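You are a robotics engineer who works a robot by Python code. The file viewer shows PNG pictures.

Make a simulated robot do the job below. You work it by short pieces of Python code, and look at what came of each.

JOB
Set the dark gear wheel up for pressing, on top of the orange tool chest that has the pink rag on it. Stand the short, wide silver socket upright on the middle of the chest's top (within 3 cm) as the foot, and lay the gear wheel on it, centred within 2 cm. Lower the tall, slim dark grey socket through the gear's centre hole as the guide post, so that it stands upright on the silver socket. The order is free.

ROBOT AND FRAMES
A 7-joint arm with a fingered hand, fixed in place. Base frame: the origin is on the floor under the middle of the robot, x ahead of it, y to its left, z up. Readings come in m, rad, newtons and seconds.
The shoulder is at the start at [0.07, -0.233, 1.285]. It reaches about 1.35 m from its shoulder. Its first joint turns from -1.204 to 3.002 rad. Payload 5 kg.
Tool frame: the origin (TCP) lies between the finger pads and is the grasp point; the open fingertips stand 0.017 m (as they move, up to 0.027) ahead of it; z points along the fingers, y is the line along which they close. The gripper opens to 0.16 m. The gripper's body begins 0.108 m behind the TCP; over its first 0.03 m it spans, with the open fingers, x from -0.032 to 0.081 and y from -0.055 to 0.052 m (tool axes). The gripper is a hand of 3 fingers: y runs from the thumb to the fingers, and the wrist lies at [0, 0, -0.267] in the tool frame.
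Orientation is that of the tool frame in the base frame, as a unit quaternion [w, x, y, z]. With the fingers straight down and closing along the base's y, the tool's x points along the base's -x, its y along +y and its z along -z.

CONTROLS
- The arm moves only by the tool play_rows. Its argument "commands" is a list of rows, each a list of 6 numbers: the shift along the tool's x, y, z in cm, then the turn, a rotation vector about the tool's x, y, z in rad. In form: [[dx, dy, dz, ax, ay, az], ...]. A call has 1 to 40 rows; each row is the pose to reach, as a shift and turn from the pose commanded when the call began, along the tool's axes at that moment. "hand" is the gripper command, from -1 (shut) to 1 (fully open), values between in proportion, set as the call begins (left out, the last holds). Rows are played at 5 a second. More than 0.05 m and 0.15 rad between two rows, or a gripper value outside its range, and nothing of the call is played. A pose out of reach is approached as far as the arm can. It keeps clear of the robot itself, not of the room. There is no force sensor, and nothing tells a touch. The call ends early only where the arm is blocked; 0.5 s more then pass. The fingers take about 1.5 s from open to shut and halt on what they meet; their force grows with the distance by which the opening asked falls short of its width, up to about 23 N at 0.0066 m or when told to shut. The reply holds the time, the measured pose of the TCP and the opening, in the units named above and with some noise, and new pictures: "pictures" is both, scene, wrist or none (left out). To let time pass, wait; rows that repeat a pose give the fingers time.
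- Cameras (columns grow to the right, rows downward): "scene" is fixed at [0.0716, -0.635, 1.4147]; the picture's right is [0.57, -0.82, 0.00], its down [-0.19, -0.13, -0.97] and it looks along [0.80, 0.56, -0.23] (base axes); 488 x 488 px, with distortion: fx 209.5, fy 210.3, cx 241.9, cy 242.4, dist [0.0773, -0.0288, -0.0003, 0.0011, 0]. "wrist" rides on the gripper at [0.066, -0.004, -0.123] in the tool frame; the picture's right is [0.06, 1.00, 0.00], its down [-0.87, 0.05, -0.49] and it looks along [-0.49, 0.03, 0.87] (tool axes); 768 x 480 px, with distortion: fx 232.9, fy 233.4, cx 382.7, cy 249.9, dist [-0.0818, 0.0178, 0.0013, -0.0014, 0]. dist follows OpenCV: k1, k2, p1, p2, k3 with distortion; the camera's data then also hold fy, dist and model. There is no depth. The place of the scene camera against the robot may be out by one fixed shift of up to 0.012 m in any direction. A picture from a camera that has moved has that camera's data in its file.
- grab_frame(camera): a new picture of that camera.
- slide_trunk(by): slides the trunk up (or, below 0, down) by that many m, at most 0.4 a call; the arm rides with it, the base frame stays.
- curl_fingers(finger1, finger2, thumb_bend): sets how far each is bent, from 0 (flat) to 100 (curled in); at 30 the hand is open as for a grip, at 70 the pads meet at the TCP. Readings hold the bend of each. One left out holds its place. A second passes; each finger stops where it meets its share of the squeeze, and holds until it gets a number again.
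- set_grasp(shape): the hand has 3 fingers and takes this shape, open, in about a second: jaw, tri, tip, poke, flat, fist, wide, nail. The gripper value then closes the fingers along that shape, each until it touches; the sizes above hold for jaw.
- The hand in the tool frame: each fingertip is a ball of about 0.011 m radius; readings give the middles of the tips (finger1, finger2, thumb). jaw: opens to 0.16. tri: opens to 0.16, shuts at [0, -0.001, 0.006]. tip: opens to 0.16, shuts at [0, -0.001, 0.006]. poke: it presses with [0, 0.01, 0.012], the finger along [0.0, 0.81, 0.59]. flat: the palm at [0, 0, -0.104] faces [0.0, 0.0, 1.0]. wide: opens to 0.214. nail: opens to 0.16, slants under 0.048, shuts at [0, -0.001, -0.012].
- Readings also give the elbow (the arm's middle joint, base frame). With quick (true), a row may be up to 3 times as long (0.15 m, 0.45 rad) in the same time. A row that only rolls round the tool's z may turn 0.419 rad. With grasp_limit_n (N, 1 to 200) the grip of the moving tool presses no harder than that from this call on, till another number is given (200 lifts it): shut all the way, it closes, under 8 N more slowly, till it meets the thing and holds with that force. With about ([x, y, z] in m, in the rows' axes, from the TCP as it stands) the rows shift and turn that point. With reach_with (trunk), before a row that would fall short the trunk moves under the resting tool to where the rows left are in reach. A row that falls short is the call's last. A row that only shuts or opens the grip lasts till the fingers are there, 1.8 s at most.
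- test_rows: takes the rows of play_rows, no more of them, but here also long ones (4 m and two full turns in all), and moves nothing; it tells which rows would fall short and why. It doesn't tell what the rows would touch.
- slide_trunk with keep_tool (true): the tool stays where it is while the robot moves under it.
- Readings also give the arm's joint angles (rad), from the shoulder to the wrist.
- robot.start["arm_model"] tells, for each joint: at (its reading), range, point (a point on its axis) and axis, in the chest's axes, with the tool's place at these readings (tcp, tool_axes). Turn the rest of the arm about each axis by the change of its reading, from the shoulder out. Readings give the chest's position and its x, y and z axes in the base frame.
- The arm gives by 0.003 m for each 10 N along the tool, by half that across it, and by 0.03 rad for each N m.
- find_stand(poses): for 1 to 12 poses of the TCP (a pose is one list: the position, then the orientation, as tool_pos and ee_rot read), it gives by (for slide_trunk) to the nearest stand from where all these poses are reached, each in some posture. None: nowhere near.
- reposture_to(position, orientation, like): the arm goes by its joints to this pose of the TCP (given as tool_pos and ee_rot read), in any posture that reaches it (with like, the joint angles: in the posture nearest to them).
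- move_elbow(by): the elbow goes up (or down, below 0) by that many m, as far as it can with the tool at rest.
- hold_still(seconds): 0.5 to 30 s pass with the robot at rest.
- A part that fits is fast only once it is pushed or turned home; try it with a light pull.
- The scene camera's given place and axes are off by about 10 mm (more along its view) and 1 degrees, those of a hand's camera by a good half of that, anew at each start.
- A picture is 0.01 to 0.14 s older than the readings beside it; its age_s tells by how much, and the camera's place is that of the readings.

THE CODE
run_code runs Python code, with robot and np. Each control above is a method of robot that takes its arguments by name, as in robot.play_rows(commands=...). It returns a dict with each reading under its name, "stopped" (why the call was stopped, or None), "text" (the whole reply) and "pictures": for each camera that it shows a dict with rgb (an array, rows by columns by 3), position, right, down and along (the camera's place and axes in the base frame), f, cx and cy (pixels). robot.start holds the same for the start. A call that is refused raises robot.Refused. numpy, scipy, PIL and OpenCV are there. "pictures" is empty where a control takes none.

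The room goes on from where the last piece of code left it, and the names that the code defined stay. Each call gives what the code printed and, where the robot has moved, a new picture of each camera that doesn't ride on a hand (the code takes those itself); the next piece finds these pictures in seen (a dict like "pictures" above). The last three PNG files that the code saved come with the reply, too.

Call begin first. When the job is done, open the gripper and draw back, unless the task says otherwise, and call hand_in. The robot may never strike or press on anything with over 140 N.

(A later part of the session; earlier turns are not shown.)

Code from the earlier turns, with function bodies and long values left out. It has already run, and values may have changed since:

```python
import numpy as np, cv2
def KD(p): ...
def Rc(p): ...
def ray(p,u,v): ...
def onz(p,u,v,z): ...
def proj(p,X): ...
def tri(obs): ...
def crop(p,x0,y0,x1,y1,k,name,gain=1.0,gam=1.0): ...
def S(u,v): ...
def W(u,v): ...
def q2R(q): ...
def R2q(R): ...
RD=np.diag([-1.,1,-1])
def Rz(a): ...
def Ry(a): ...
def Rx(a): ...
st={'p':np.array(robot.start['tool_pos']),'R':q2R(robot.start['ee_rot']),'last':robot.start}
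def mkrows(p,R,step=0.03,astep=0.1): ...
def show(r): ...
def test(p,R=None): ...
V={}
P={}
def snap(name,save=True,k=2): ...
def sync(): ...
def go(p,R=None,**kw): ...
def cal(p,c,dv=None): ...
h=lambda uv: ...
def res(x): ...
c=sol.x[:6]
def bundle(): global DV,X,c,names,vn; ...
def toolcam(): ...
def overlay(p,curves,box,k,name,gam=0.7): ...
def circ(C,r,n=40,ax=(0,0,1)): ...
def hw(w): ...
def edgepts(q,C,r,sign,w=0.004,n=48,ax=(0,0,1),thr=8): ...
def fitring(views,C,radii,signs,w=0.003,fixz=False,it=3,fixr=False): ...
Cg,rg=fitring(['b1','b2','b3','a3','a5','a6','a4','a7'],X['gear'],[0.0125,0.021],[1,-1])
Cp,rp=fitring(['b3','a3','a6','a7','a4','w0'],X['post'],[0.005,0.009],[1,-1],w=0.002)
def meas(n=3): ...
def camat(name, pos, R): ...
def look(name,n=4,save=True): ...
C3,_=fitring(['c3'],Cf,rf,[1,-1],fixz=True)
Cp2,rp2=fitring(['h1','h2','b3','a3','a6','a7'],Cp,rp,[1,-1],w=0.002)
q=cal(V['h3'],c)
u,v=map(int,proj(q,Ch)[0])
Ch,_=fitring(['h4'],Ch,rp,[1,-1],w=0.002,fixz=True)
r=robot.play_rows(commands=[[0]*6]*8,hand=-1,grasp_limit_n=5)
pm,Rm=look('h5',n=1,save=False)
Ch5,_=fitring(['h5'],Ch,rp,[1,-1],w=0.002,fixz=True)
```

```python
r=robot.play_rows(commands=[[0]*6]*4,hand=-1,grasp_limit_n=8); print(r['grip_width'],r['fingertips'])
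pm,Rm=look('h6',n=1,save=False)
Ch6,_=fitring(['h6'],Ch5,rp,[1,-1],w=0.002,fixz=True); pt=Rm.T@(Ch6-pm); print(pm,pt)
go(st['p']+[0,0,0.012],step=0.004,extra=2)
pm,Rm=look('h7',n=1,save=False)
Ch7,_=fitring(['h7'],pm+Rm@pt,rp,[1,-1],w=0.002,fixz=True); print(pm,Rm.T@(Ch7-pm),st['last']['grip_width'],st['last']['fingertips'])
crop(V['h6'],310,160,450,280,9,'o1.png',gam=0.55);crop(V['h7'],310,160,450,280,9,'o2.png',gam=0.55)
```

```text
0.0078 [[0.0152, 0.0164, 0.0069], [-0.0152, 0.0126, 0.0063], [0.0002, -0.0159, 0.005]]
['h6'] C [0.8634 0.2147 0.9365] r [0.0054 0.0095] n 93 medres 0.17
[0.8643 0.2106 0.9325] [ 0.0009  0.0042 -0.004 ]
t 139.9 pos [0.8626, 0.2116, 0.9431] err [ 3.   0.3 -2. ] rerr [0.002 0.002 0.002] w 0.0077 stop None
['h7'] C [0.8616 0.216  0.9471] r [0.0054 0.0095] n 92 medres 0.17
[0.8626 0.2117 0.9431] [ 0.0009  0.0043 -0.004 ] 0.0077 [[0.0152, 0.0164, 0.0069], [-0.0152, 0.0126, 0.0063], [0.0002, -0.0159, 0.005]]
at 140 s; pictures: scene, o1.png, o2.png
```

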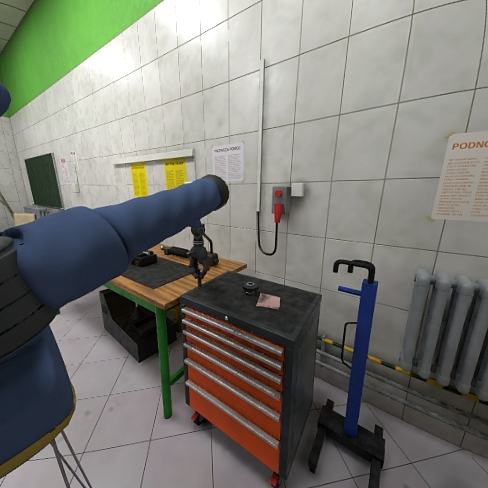

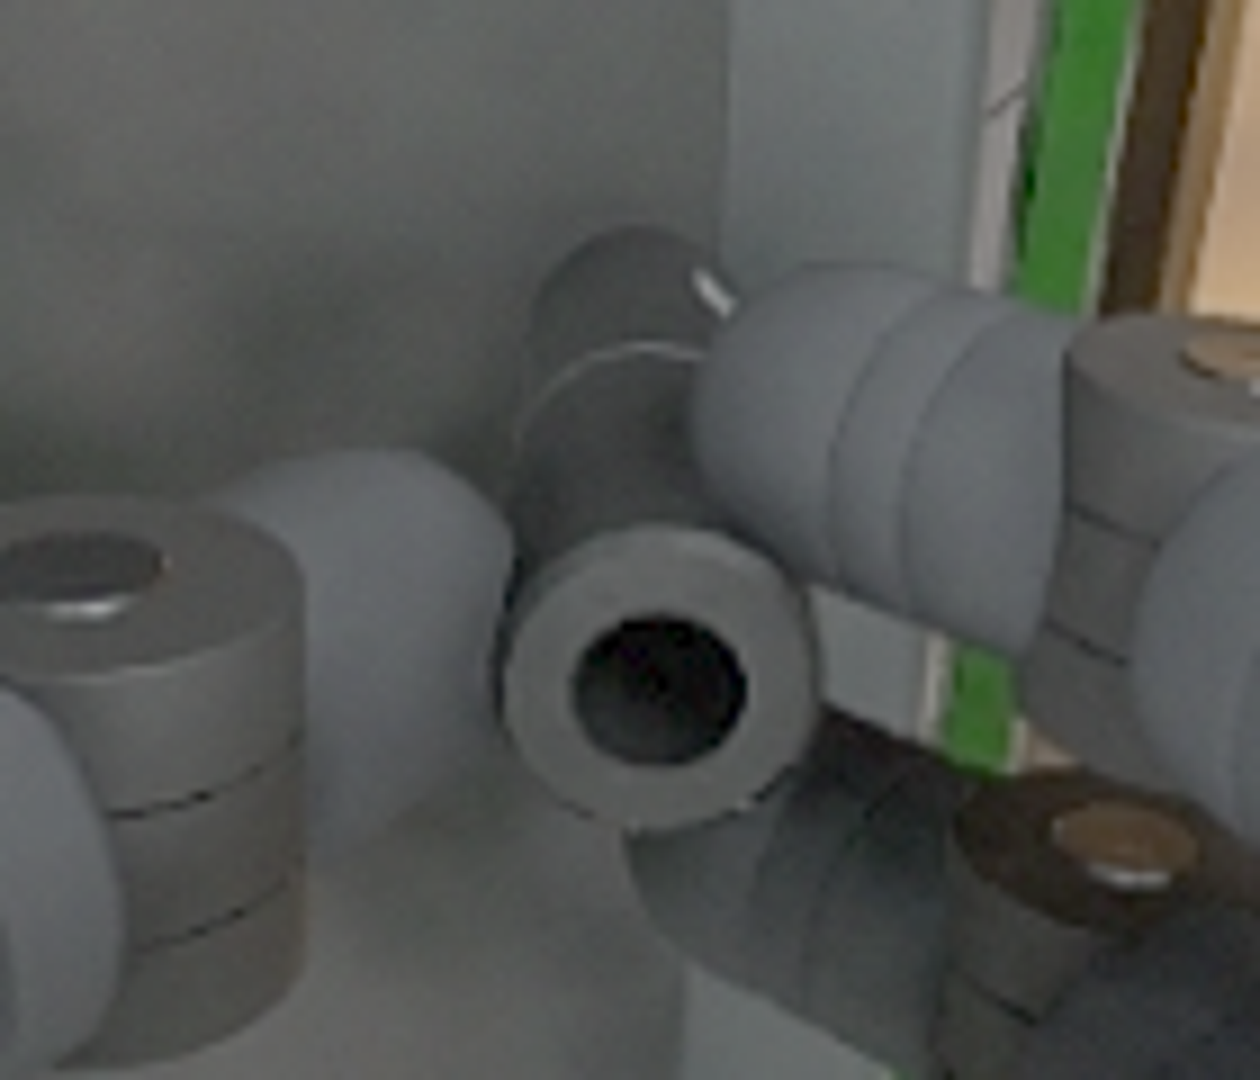

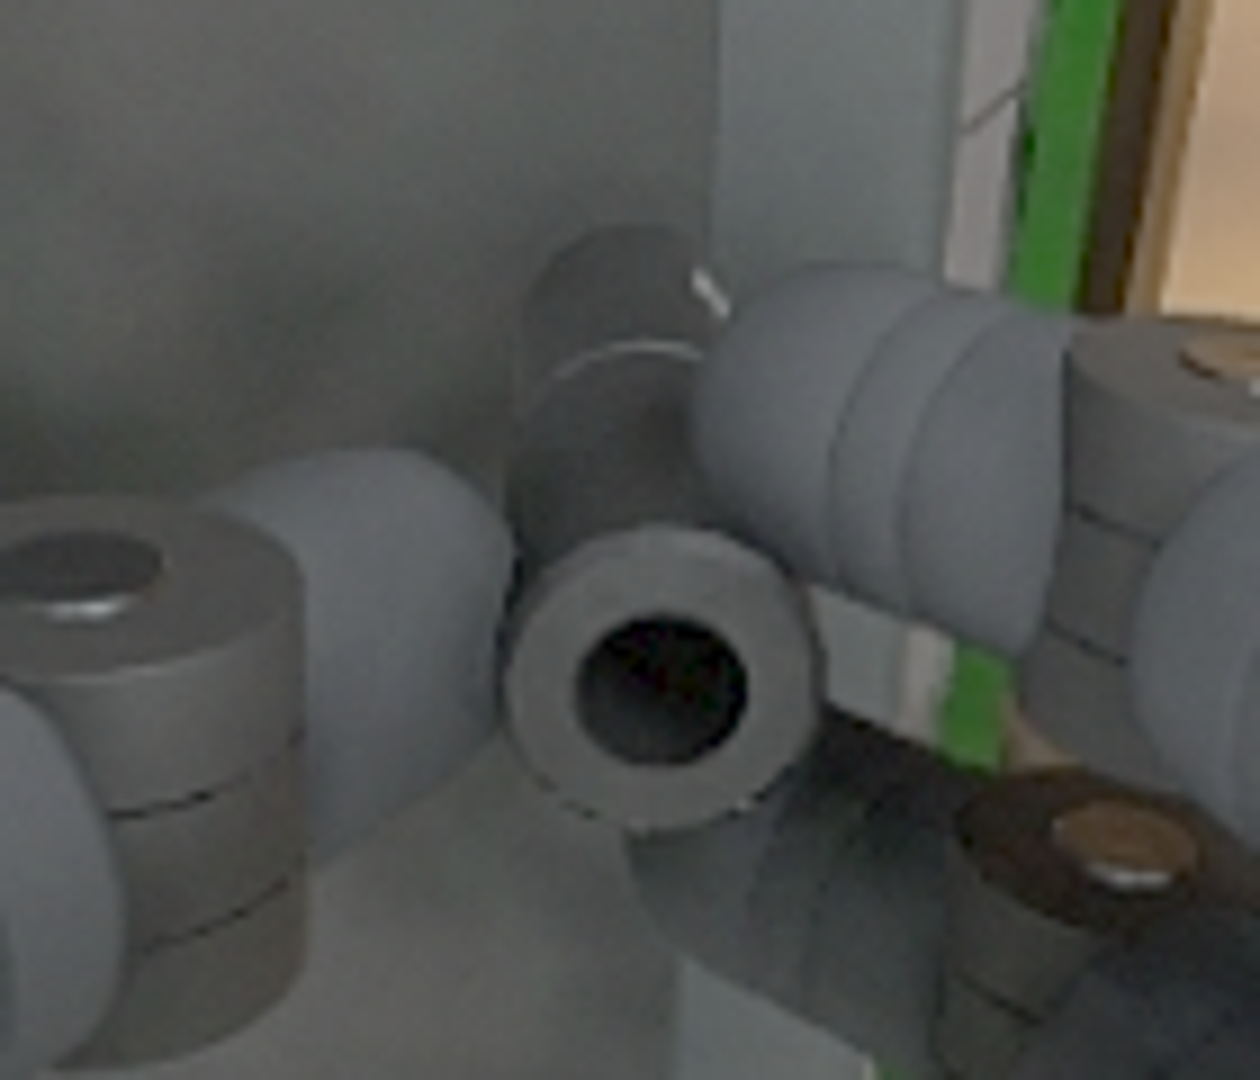

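```python
pt=np.array([0.0009,0.0043,-0.004]); pb=np.array([0.0009,0.0021,0.0675])
RP=Rx(1.7)@RD
go([0.8596,0.205,1.02],RD,step=0.012)
H=np.array([0.9673,-0.0717,0.9265])
tgt=H+[0,0,0.018]-RP@pb-np.array([0.002,0,0])
go(tgt+[0,0,0.008],RP,step=0.015)
go(tgt,RP,step=0.005,extra=3)
pm,Rm=look('i1',n=1)
Ci,_=fitring(['i1'],pm+Rm@pt,rp,[1,-1],w=0.002,fixz=True); print(pm,Rm.T@(Ci-pm),st['last']['grip_width'])
q=cal(V['i1'],c); u,v=map(int,proj(q,pm+Rm@pb)[0])
print('bottom',pm+Rm@pb,'top',pm+Rm@pt)
overlay(q,[proj(q,circ(H,r_,40)) for r_ in rg]+[proj(q,circ(pm+Rm@pb,0.0102,24))],(u-50,v-45,u+50,v+55),11,'o2.png',gam=0.55)
```

```text
t 142.1 pos [0.8618, 0.2047, 1.0186] err [ 2.2 -0.3 -1.4] rerr [0.004 0.    0.   ] w 0.0077 stop None
t 146.7 pos [0.9675, -0.0754, 1.0197] err [ 1.3  0.4 -0.2] rerr [-0.002 -0.006  0.002] w 0.0077 stop None
t 147.7 pos [0.9675, -0.0759, 1.0111] err [ 1.3 -0.1 -0.8] rerr [-0.002 -0.006  0.002] w 0.0077 stop None
['i1'] C [ 0.9667 -0.0718  1.0152] r [0.0054 0.0095] n 92 medres 0.15
[ 0.9676 -0.076   1.0111] [ 0.0009  0.0044 -0.004 ] 0.0077
bottom [ 0.9671 -0.072   0.9437] top [ 0.9667 -0.0718  1.0152]
at 148 s; pictures: scene, i1.png, o2.png
```

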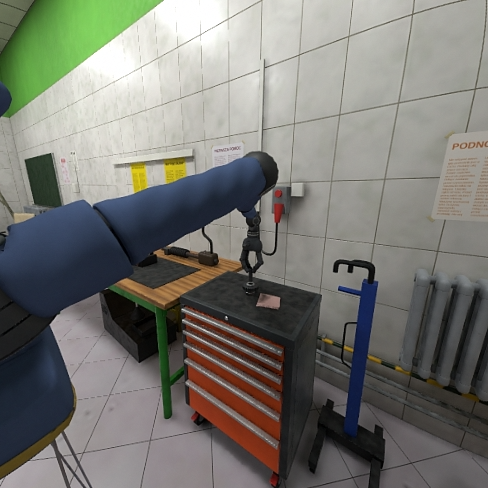

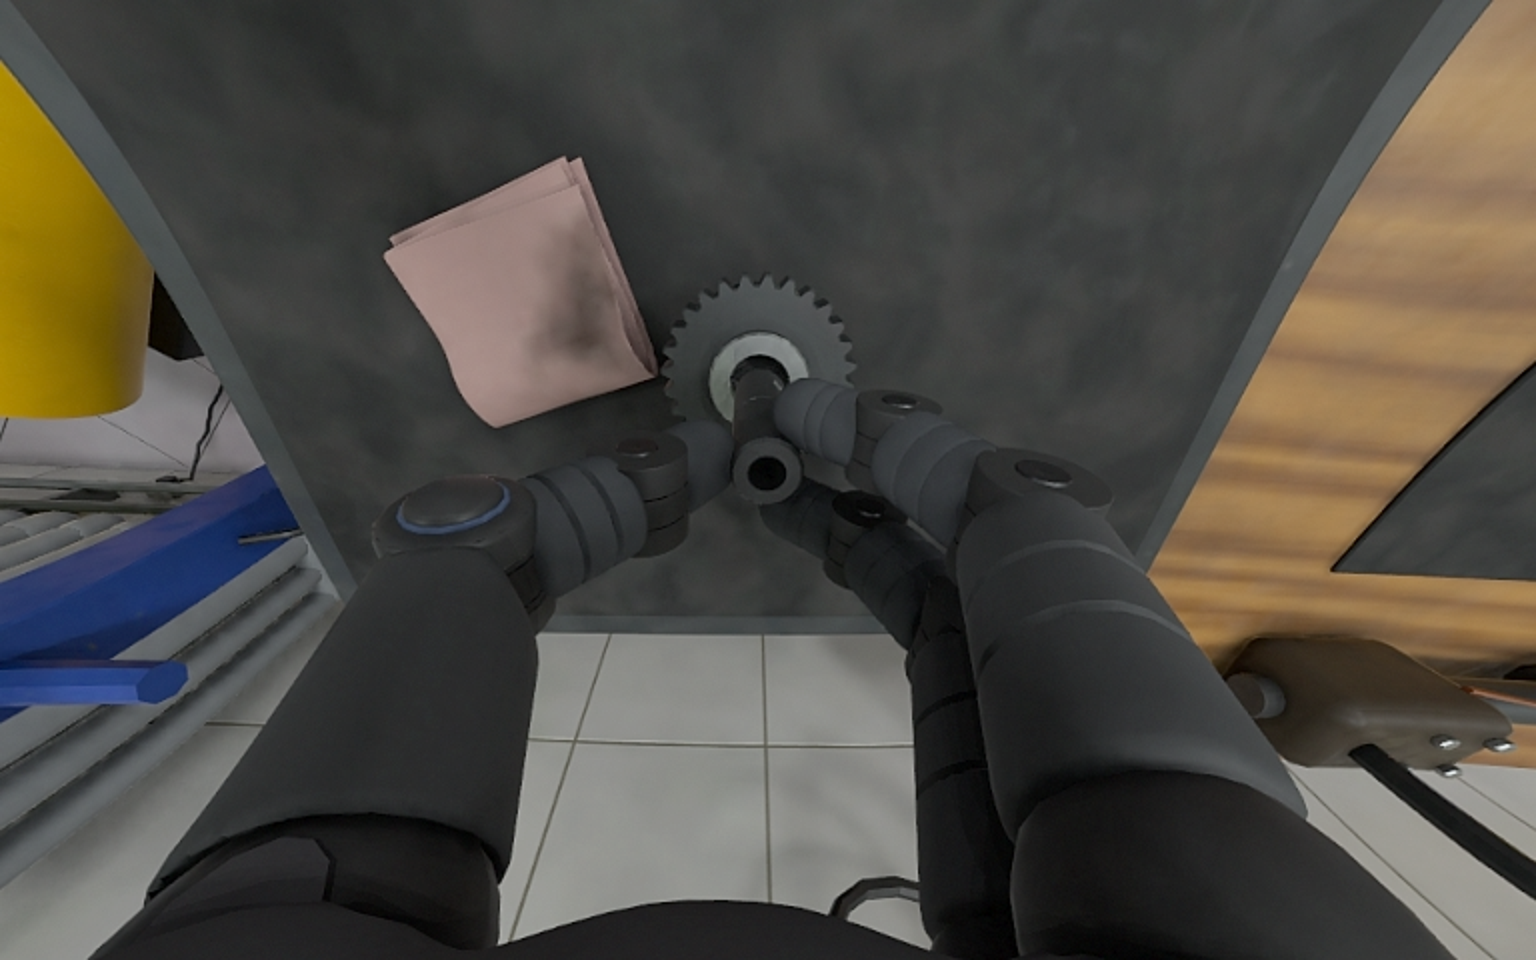

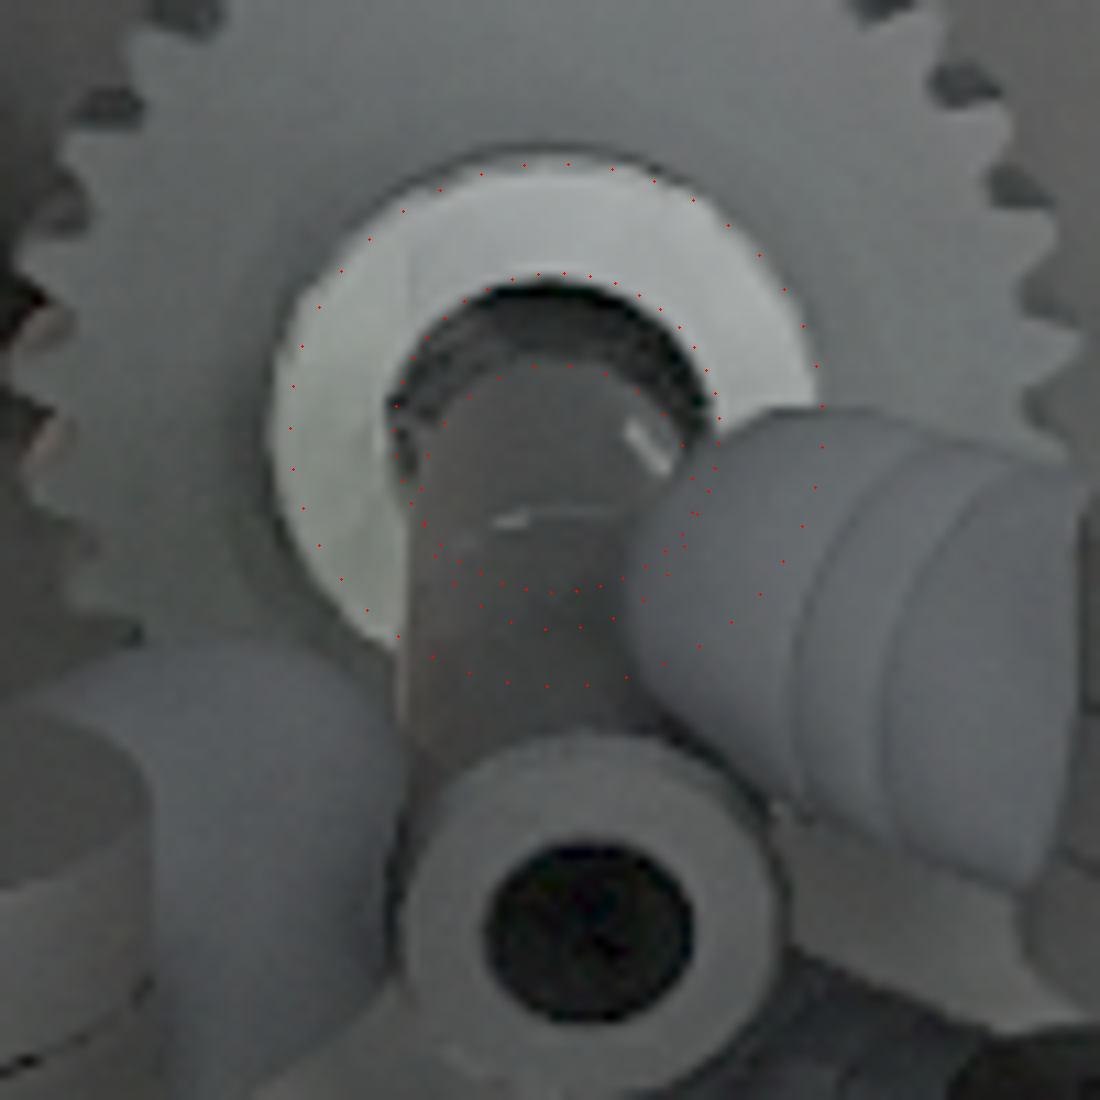

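```python
def chk(n,name):
    pm,Rm=look(n,n=1,save=False)
    Ci,_=fitring([n],pm+Rm@pt,rp,[1,-1],w=0.002,fixz=True)
    Hh,_=fitring([n],H,rg,[1,-1],w=0.002,fixz=True,fixr=True)
    print('tool',pm,'top in tool',Rm.T@(Ci-pm),'bottom',pm+Rm@pb,'hub',Hh,st['last']['grip_width'])
    q=cal(V[n],c); u,v=map(int,proj(q,H)[0])
    overlay(q,[proj(q,circ(Hh,r_,30)) for r_ in rg]+[proj(q,circ(pm+Rm@pb,0.0102,16))],(u-50,v-45,u+50,v+55),10,name,gam=0.55)
go(st['p']+[0,0,-0.014],step=0.004,extra=2); chk('i2','o1.png')
```

```text
t 149.3 pos [0.9679, -0.0771, 0.9977] err [ 1.7 -1.3 -0.2] rerr [-0.002 -0.006  0.002] w 0.0077 stop None
['i2'] C [ 0.967  -0.0728  1.0018] r [0.0054 0.0095] n 89 medres 0.01
['i2'] C [ 0.9677 -0.0726  0.9265] r [0.0131 0.0215] n 58 medres 0.45
tool [ 0.9679 -0.0771  0.9977] top in tool [ 0.0009  0.0044 -0.004 ] bottom [ 0.9674 -0.0731  0.9303] hub [ 0.9677 -0.0726  0.9265] 0.0077
at 150 s; pictures: scene, o1.png
```

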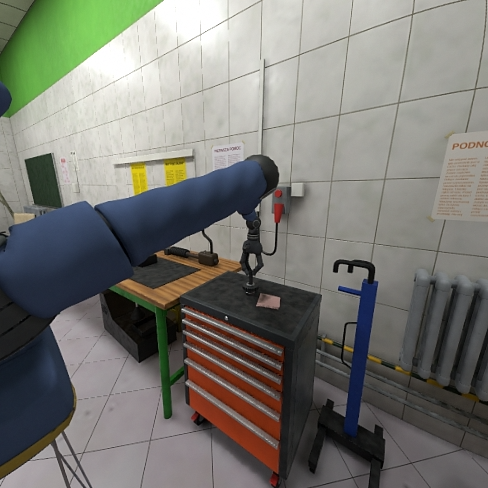

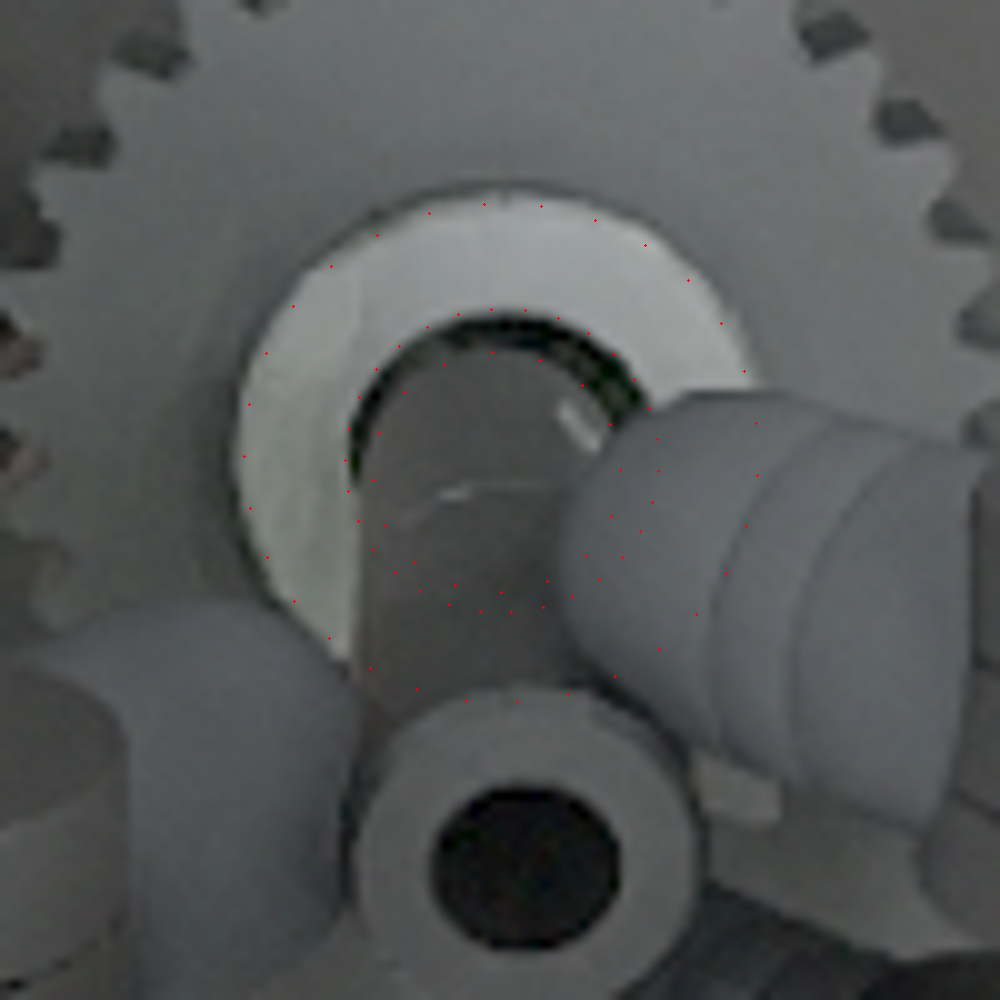

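```python
go(st['p']+[0.0008,0.0012,0],extra=2); chk('i3','o1.png')
go(st['p']+[0,0,-0.007],step=0.002,extra=2); chk('i4','o2.png')
go(st['p']+[0,0,-0.007],step=0.002,extra=2); chk('i5','o3.png')
```

```text
t 150.3 pos [0.9682, -0.0747, 0.9971] err [ 1.2 -0.1 -0.8] rerr [-0.002 -0.006  0.002] w 0.0077 stop None
['i3'] C [ 0.9673 -0.0705  1.0013] r [0.0054 0.0095] n 89 medres 0.09
['i3'] C [ 0.9669 -0.0713  0.9265] r [0.0131 0.0215] n 62 medres 0.57
tool [ 0.9682 -0.0748  0.9972] top in tool [ 0.0009  0.0044 -0.004 ] bottom [ 0.9677 -0.0708  0.9298] hub [ 0.9669 -0.0713  0.9265] 0.0077
t 151.9 pos [0.9691, -0.076, 0.9906] err [ 2.1 -1.4 -0.3] rerr [-0.002 -0.006  0.002] w 0.0077 stop None
['i4'] C [ 0.9682 -0.0718  0.9948] r [0.0054 0.0095] n 89 medres 0.01
['i4'] C [ 0.9668 -0.0728  0.9265] r [0.0131 0.0215] n 63 medres 0.48
tool [ 0.9691 -0.0761  0.9907] top in tool [ 0.0009  0.0044 -0.004 ] bottom [ 0.9686 -0.0721  0.9233] hub [ 0.9668 -0.0728  0.9265] 0.0077
t 153.5 pos [0.9696, -0.0764, 0.9839] err [ 2.6 -1.8 -0. ] rerr [-0.002 -0.006  0.002] w 0.0103 stop None
['i5'] C [ 0.9691 -0.0731  0.9881] r [0.0054 0.0096] n 88 medres 0.17
['i5'] C [ 0.9675 -0.0728  0.9265] r [0.0131 0.0215] n 53 medres 0.46
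tool [ 0.9697 -0.0765  0.984 ] top in tool [ 0.0006  0.0035 -0.004 ] bottom [ 0.9692 -0.0725  0.9166] hub [ 0.9675 -0.0728  0.9265] 0.0103
at 154 s; pictures: scene, o1.png, o2.png, o3.png
```

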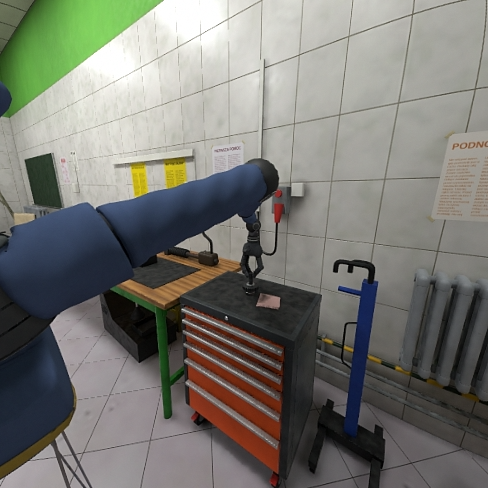

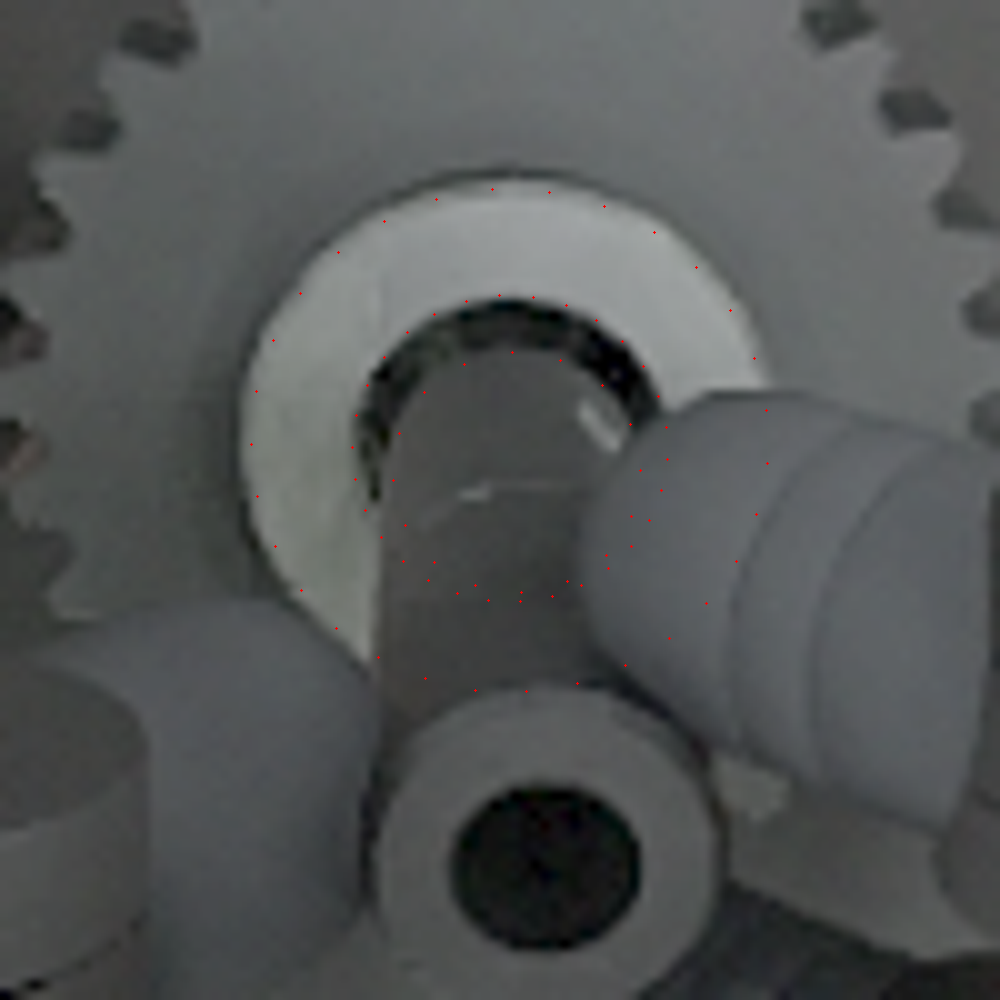

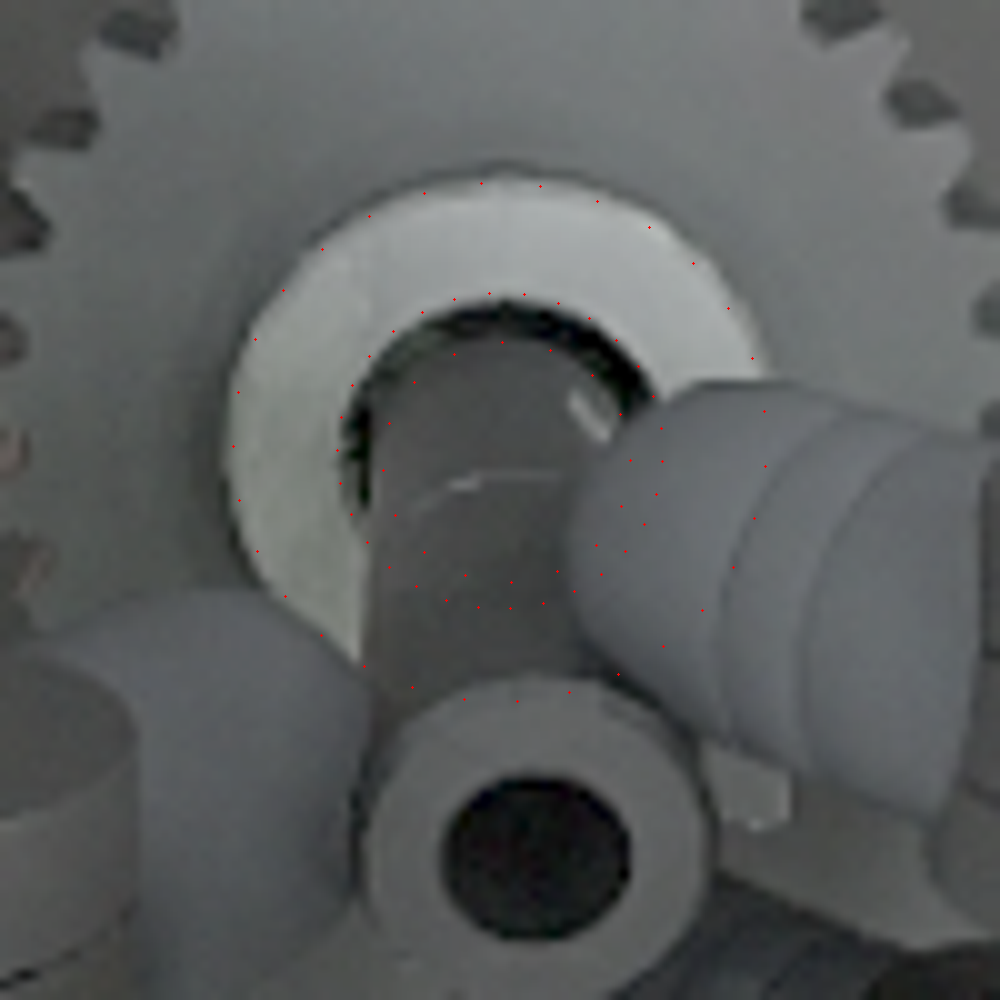

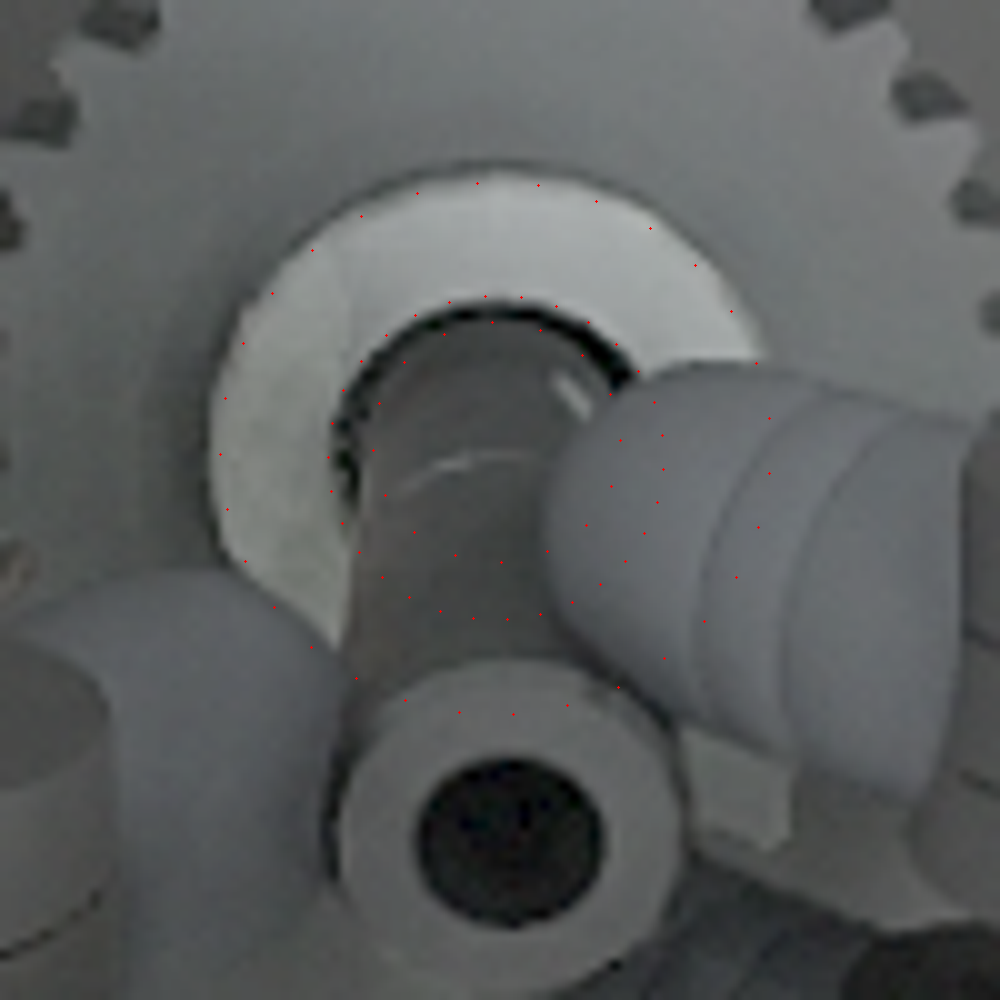

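```python
print(st['last']['text'])
go(st['p']+[-0.0005,0,0.004],step=0.002,extra=2); chk('i6','o1.png'); print(st['last']['fingertips'])
go(st['p']+[-0.001,0,0.0],step=0.002,extra=2); chk('i7','o2.png'); print(st['last']['fingertips'])
q=cal(V['f1'],c); t,R=P['f1']; C=t+R@np.array([0.0003,-0.0002,-0.0059]); u,v=map(int,proj(q,C)[0])
overlay(q,[proj(q,circ(C,0.0134,60)),proj(q,circ(C-[0,0,0.025],0.0134,60)),proj(q,circ(C-[0,0,0.025],0.0115,60))],(u-35,v-35,u+35,v+30),14,'o3.png',gam=0.5)
```

```text
clock: 153.8
tool_pos: [0.9697, -0.0765, 0.984]
ee_rot: [0.003, -0.001, 1.0, 0.014]
grip_width: 0.0103
shape: jaw
bend: [68.0, 69.0, 67.0]
fingertips: [[0.0157, 0.0154, 0.0061], [-0.0152, 0.0126, 0.0063], [0.0004, -0.0163, 0.0048]]
joint angles: [1.913, 0.199, -2.178, 1.15, -1.178, 0.525, 0.96]
elbow: [0.6015, -0.3138, 1.4498]
joints allow a turn about the tool's z of: [2.094, -4.189]
trunk travel left (down, up): [-0.675, 0.265]
chest position: [0.0078, -0.0029, 1.282]
chest axes: [[1.0, 0.0, -0.0059], [0.0, 1.0, 0.0024], [0.0059, -0.0024, 1.0]]
t 154.9 pos [0.9673, -0.0761, 0.9864] err [ 0.8 -1.5 -1.5] rerr [-0.004 -0.002 -0.   ] w 0.0103 stop None
['i6'] C [ 0.9669 -0.0727  0.9904] r [0.0054 0.0096] n 88 medres 0.01
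['i6'] C [ 0.9657 -0.0721  0.9265] r [0.0131 0.0215] n 53 medres 0.49
tool [ 0.9675 -0.0761  0.9863] top in tool [ 0.0006  0.0035 -0.004 ] bottom [ 0.9669 -0.0722  0.9189] hub [ 0.9657 -0.0721  0.9265] 0.0103
[[0.0157, 0.0154, 0.0061], [-0.0152, 0.0126, 0.0063], [0.0004, -0.0163, 0.0048]]
t 155.9 pos [0.9685, -0.0764, 0.9857] err [ 3.  -1.8 -2.2] rerr [-0.004 -0.006  0.002] w 0.0103 stop None
['i7'] C [ 0.9679 -0.0731  0.9898] r [0.0054 0.0096] n 89 medres 0.16
['i7'] C [ 0.9677 -0.0725  0.9265] r [0.0131 0.0215] n 53 medres 0.55
tool [ 0.9685 -0.0765  0.9857] top in tool [ 0.0006  0.0035 -0.004 ] bottom [ 0.968  -0.0726  0.9183] hub [ 0.9677 -0.0725  0.9265] 0.0103
[[0.0157, 0.0154, 0.0061], [-0.0152, 0.0126, 0.0063], [0.0004, -0.0163, 0.0048]]
at 156 s; pictures: scene, o1.png, o2.png, o3.png
```

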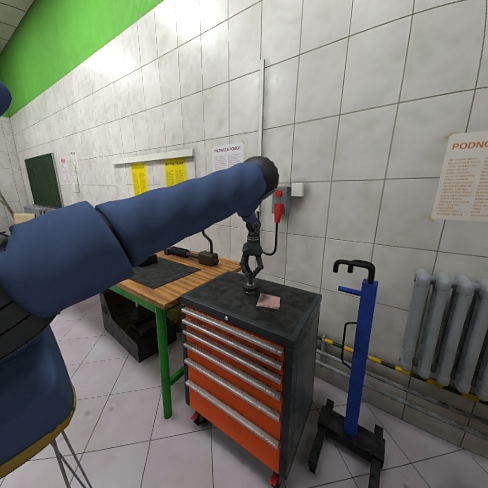

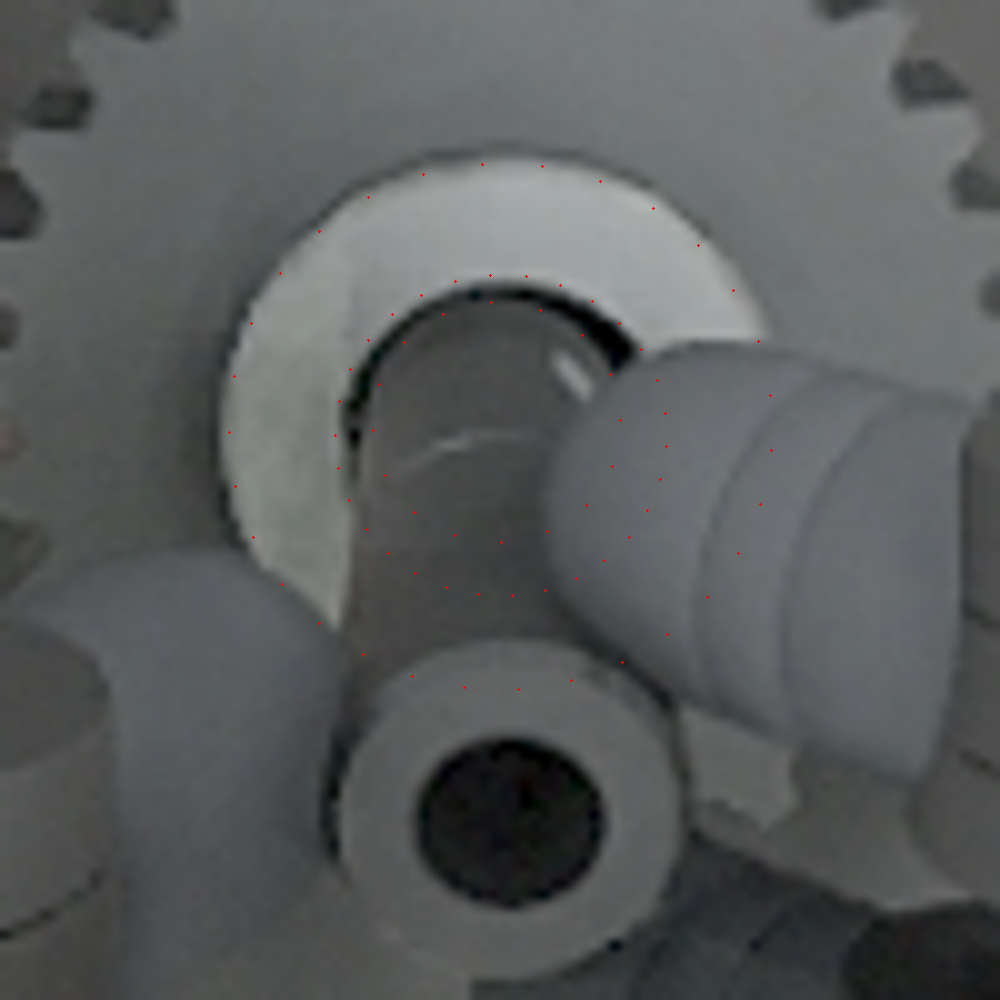

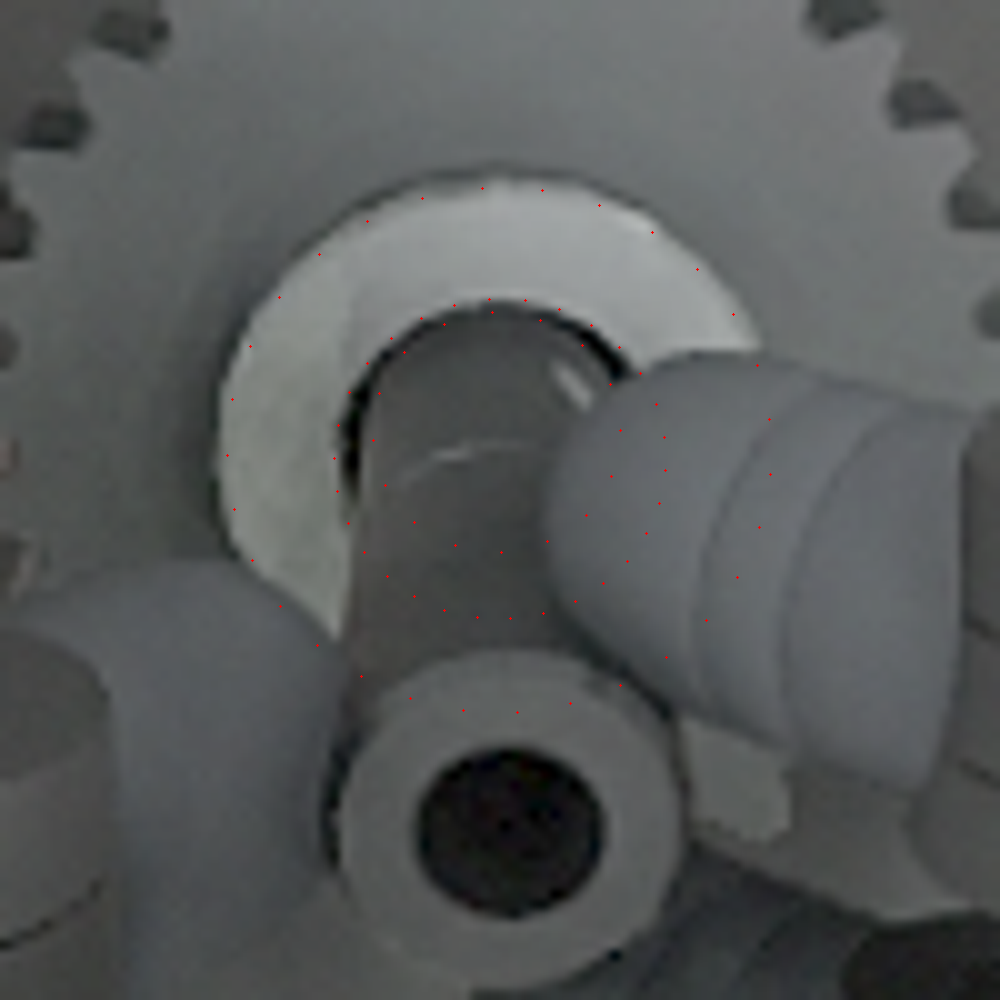

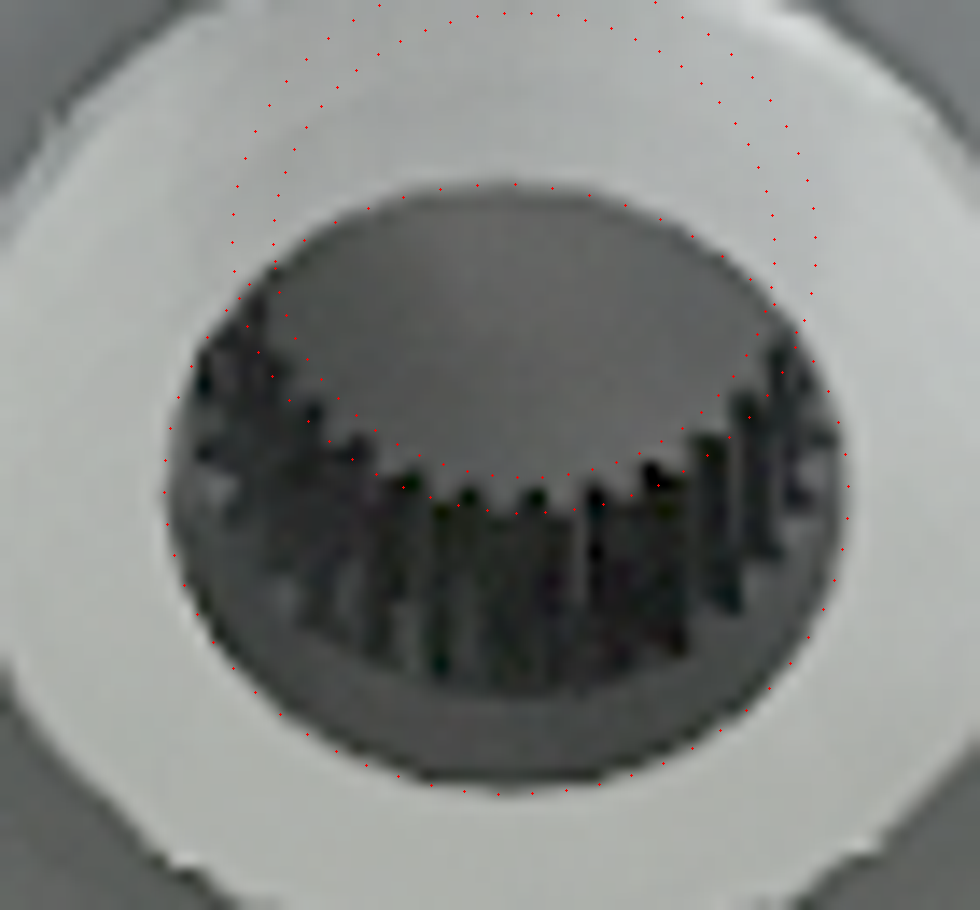

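```python
go(st['p']+[0,0.0007,0],extra=1)
for k in range(3):
    go(st['p']+[0,0,-0.0065 if k<2 else -0.006],step=0.002,extra=2); chk('j%d'%k,'o%d.png'%(k+1)); print(st['last']['fingertips'])
```

```text
t 156.7 pos [0.9679, -0.0752, 0.9873] err [ 2.4 -1.3 -0.6] rerr [-0.004 -0.006  0.002] w 0.0103 stop None
t 158.1 pos [0.9672, -0.0747, 0.9798] err [ 1.7 -0.8 -1.6] rerr [-0.004 -0.006  0.002] w 0.0103 stop None
['j0'] C [ 0.9667 -0.0712  0.984 ] r [0.0054 0.0096] n 89 medres 0.02
['j0'] C [ 0.9672 -0.0723  0.9265] r [0.0131 0.0215] n 57 medres 0.28
tool [ 0.9673 -0.0746  0.9799] top in tool [ 0.0006  0.0035 -0.004 ] bottom [ 0.9668 -0.0707  0.9125] hub [ 0.9672 -0.0723  0.9265] 0.0103
[[0.0157, 0.0154, 0.0061], [-0.0152, 0.0126, 0.0063], [0.0004, -0.0163, 0.0048]]
t 160.0 pos [0.9679, -0.0738, 0.9744] err [ 2.4  0.1 -0.5] rerr [-0.004 -0.006  0.002] w 0.0103 stop None
['j1'] C [ 0.9673 -0.0701  0.9784] r [0.0054 0.0096] n 88 medres 0.03
['j1'] C [ 0.9669 -0.0723  0.9265] r [0.0131 0.0215] n 58 medres 0.72
tool [ 0.9679 -0.0738  0.9743] top in tool [ 0.0006  0.0038 -0.004 ] bottom [ 0.9674 -0.0699  0.9069] hub [ 0.9669 -0.0723  0.9265] 0.0103
[[0.0157, 0.0154, 0.0061], [-0.0152, 0.0126, 0.0063], [0.0004, -0.0163, 0.0048]]
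t 161.6 pos [0.9674, -0.0746, 0.9688] err [ 1.9 -0.7 -0.1] rerr [-0.004 -0.006  0.002] w 0.0103 stop None
['j2'] C [ 0.9669 -0.0708  0.9728] r [0.0054 0.0096] n 88 medres 0.02
['j2'] C [ 0.966  -0.0717  0.9265] r [0.0131 0.0215] n 49 medres 0.56
tool [ 0.9674 -0.0746  0.9687] top in tool [ 0.0005  0.0039 -0.004 ] bottom [ 0.9669 -0.0707  0.9013] hub [ 0.966  -0.0717  0.9265] 0.0103
[[0.0157, 0.0154, 0.0061], [-0.0152, 0.0126, 0.0063], [0.0004, -0.0163, 0.0048]]
at 162 s; pictures: scene, o1.png, o2.png, o3.png
```

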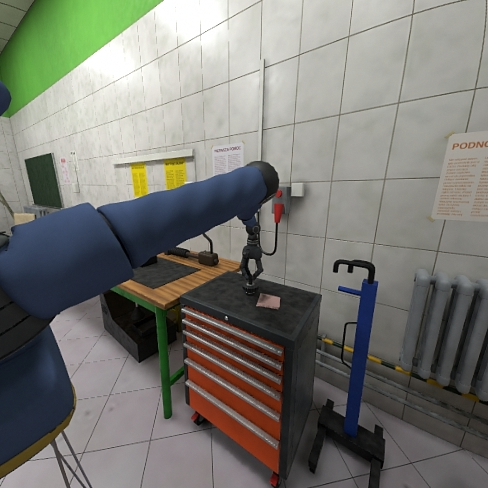

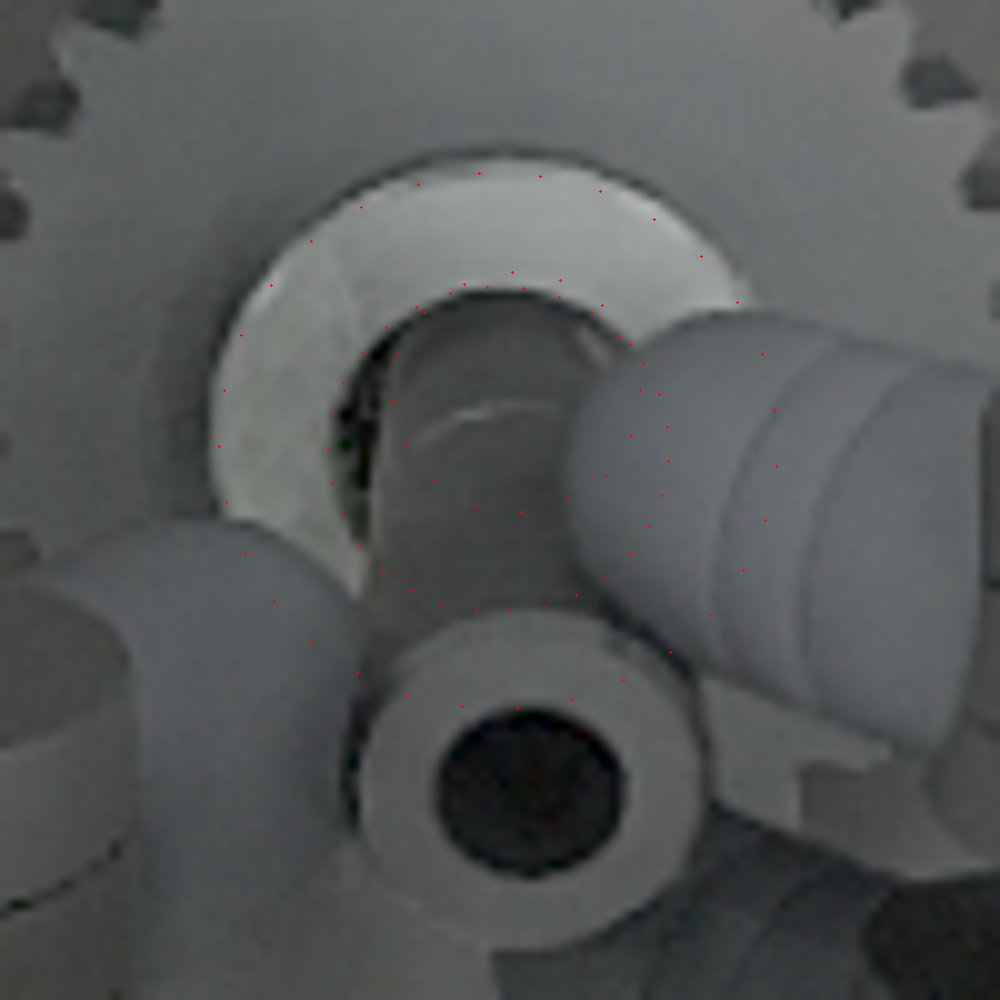

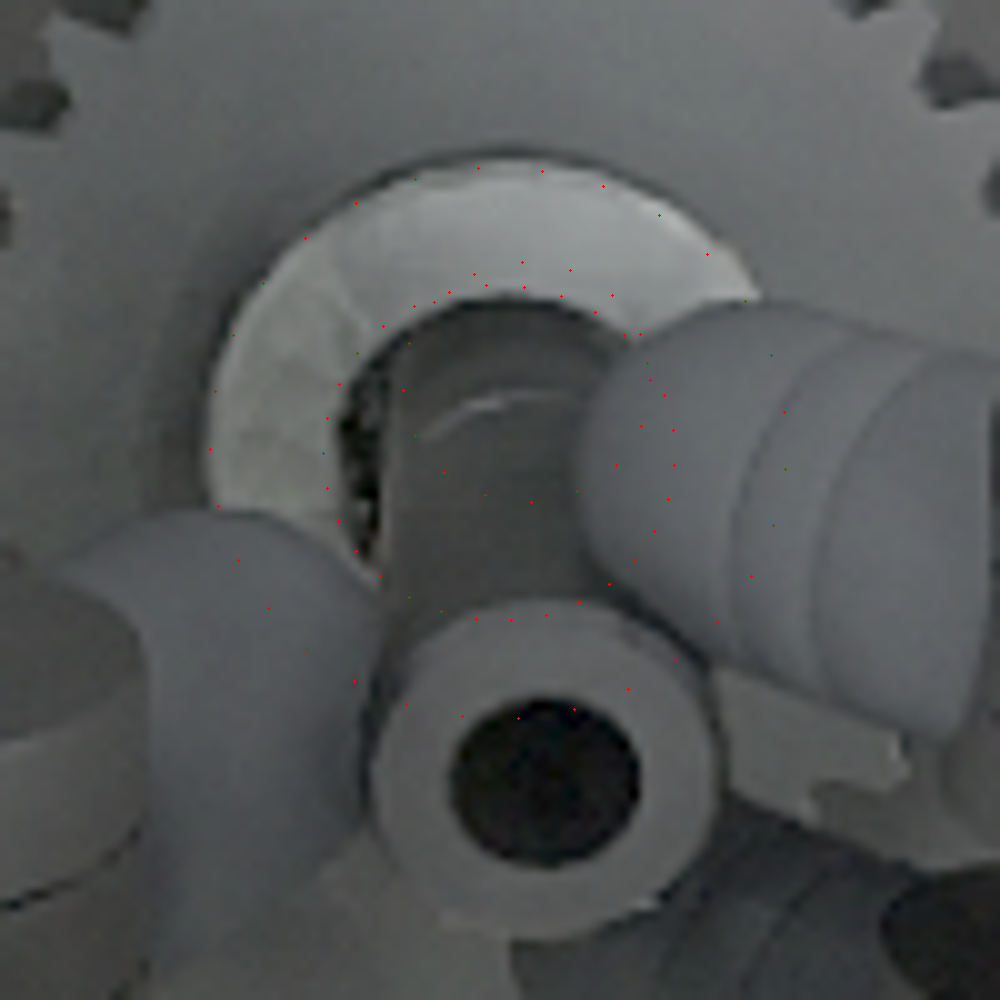

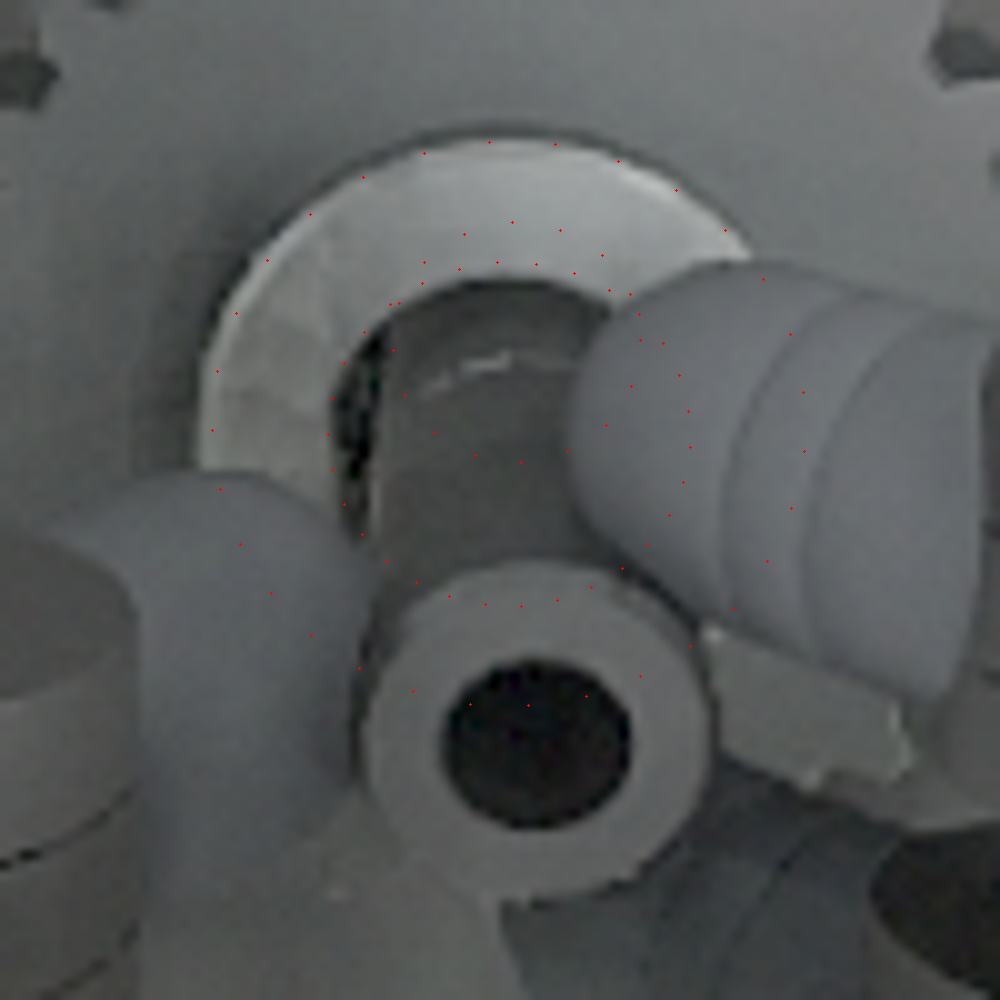

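```python
go(st['p']+[0.0003,-0.0005,-0.004],step=0.001,extra=2); chk('j3','o1.png'); print(st['last']['fingertips'])
```

```text
t 163.4 pos [0.9682, -0.0745, 0.9683] err [ 2.4 -0.1  3.4] rerr [-0.004 -0.006  0.002] w 0.0105 stop None
['j3'] C [ 0.9683 -0.0703  0.9724] r [0.0055 0.0096] n 90 medres 0.03
['j3'] C [ 0.967  -0.0717  0.9265] r [0.0131 0.0215] n 44 medres 0.52
tool [ 0.9682 -0.0745  0.9683] top in tool [-0.0001  0.0043 -0.004 ] bottom [ 0.9677 -0.0706  0.9009] hub [ 0.967  -0.0717  0.9265] 0.0105
[[0.0157, 0.0154, 0.0061], [-0.0151, 0.0129, 0.0047], [0.0003, -0.0151, 0.0044]]
at 164 s; pictures: scene, o1.png
```

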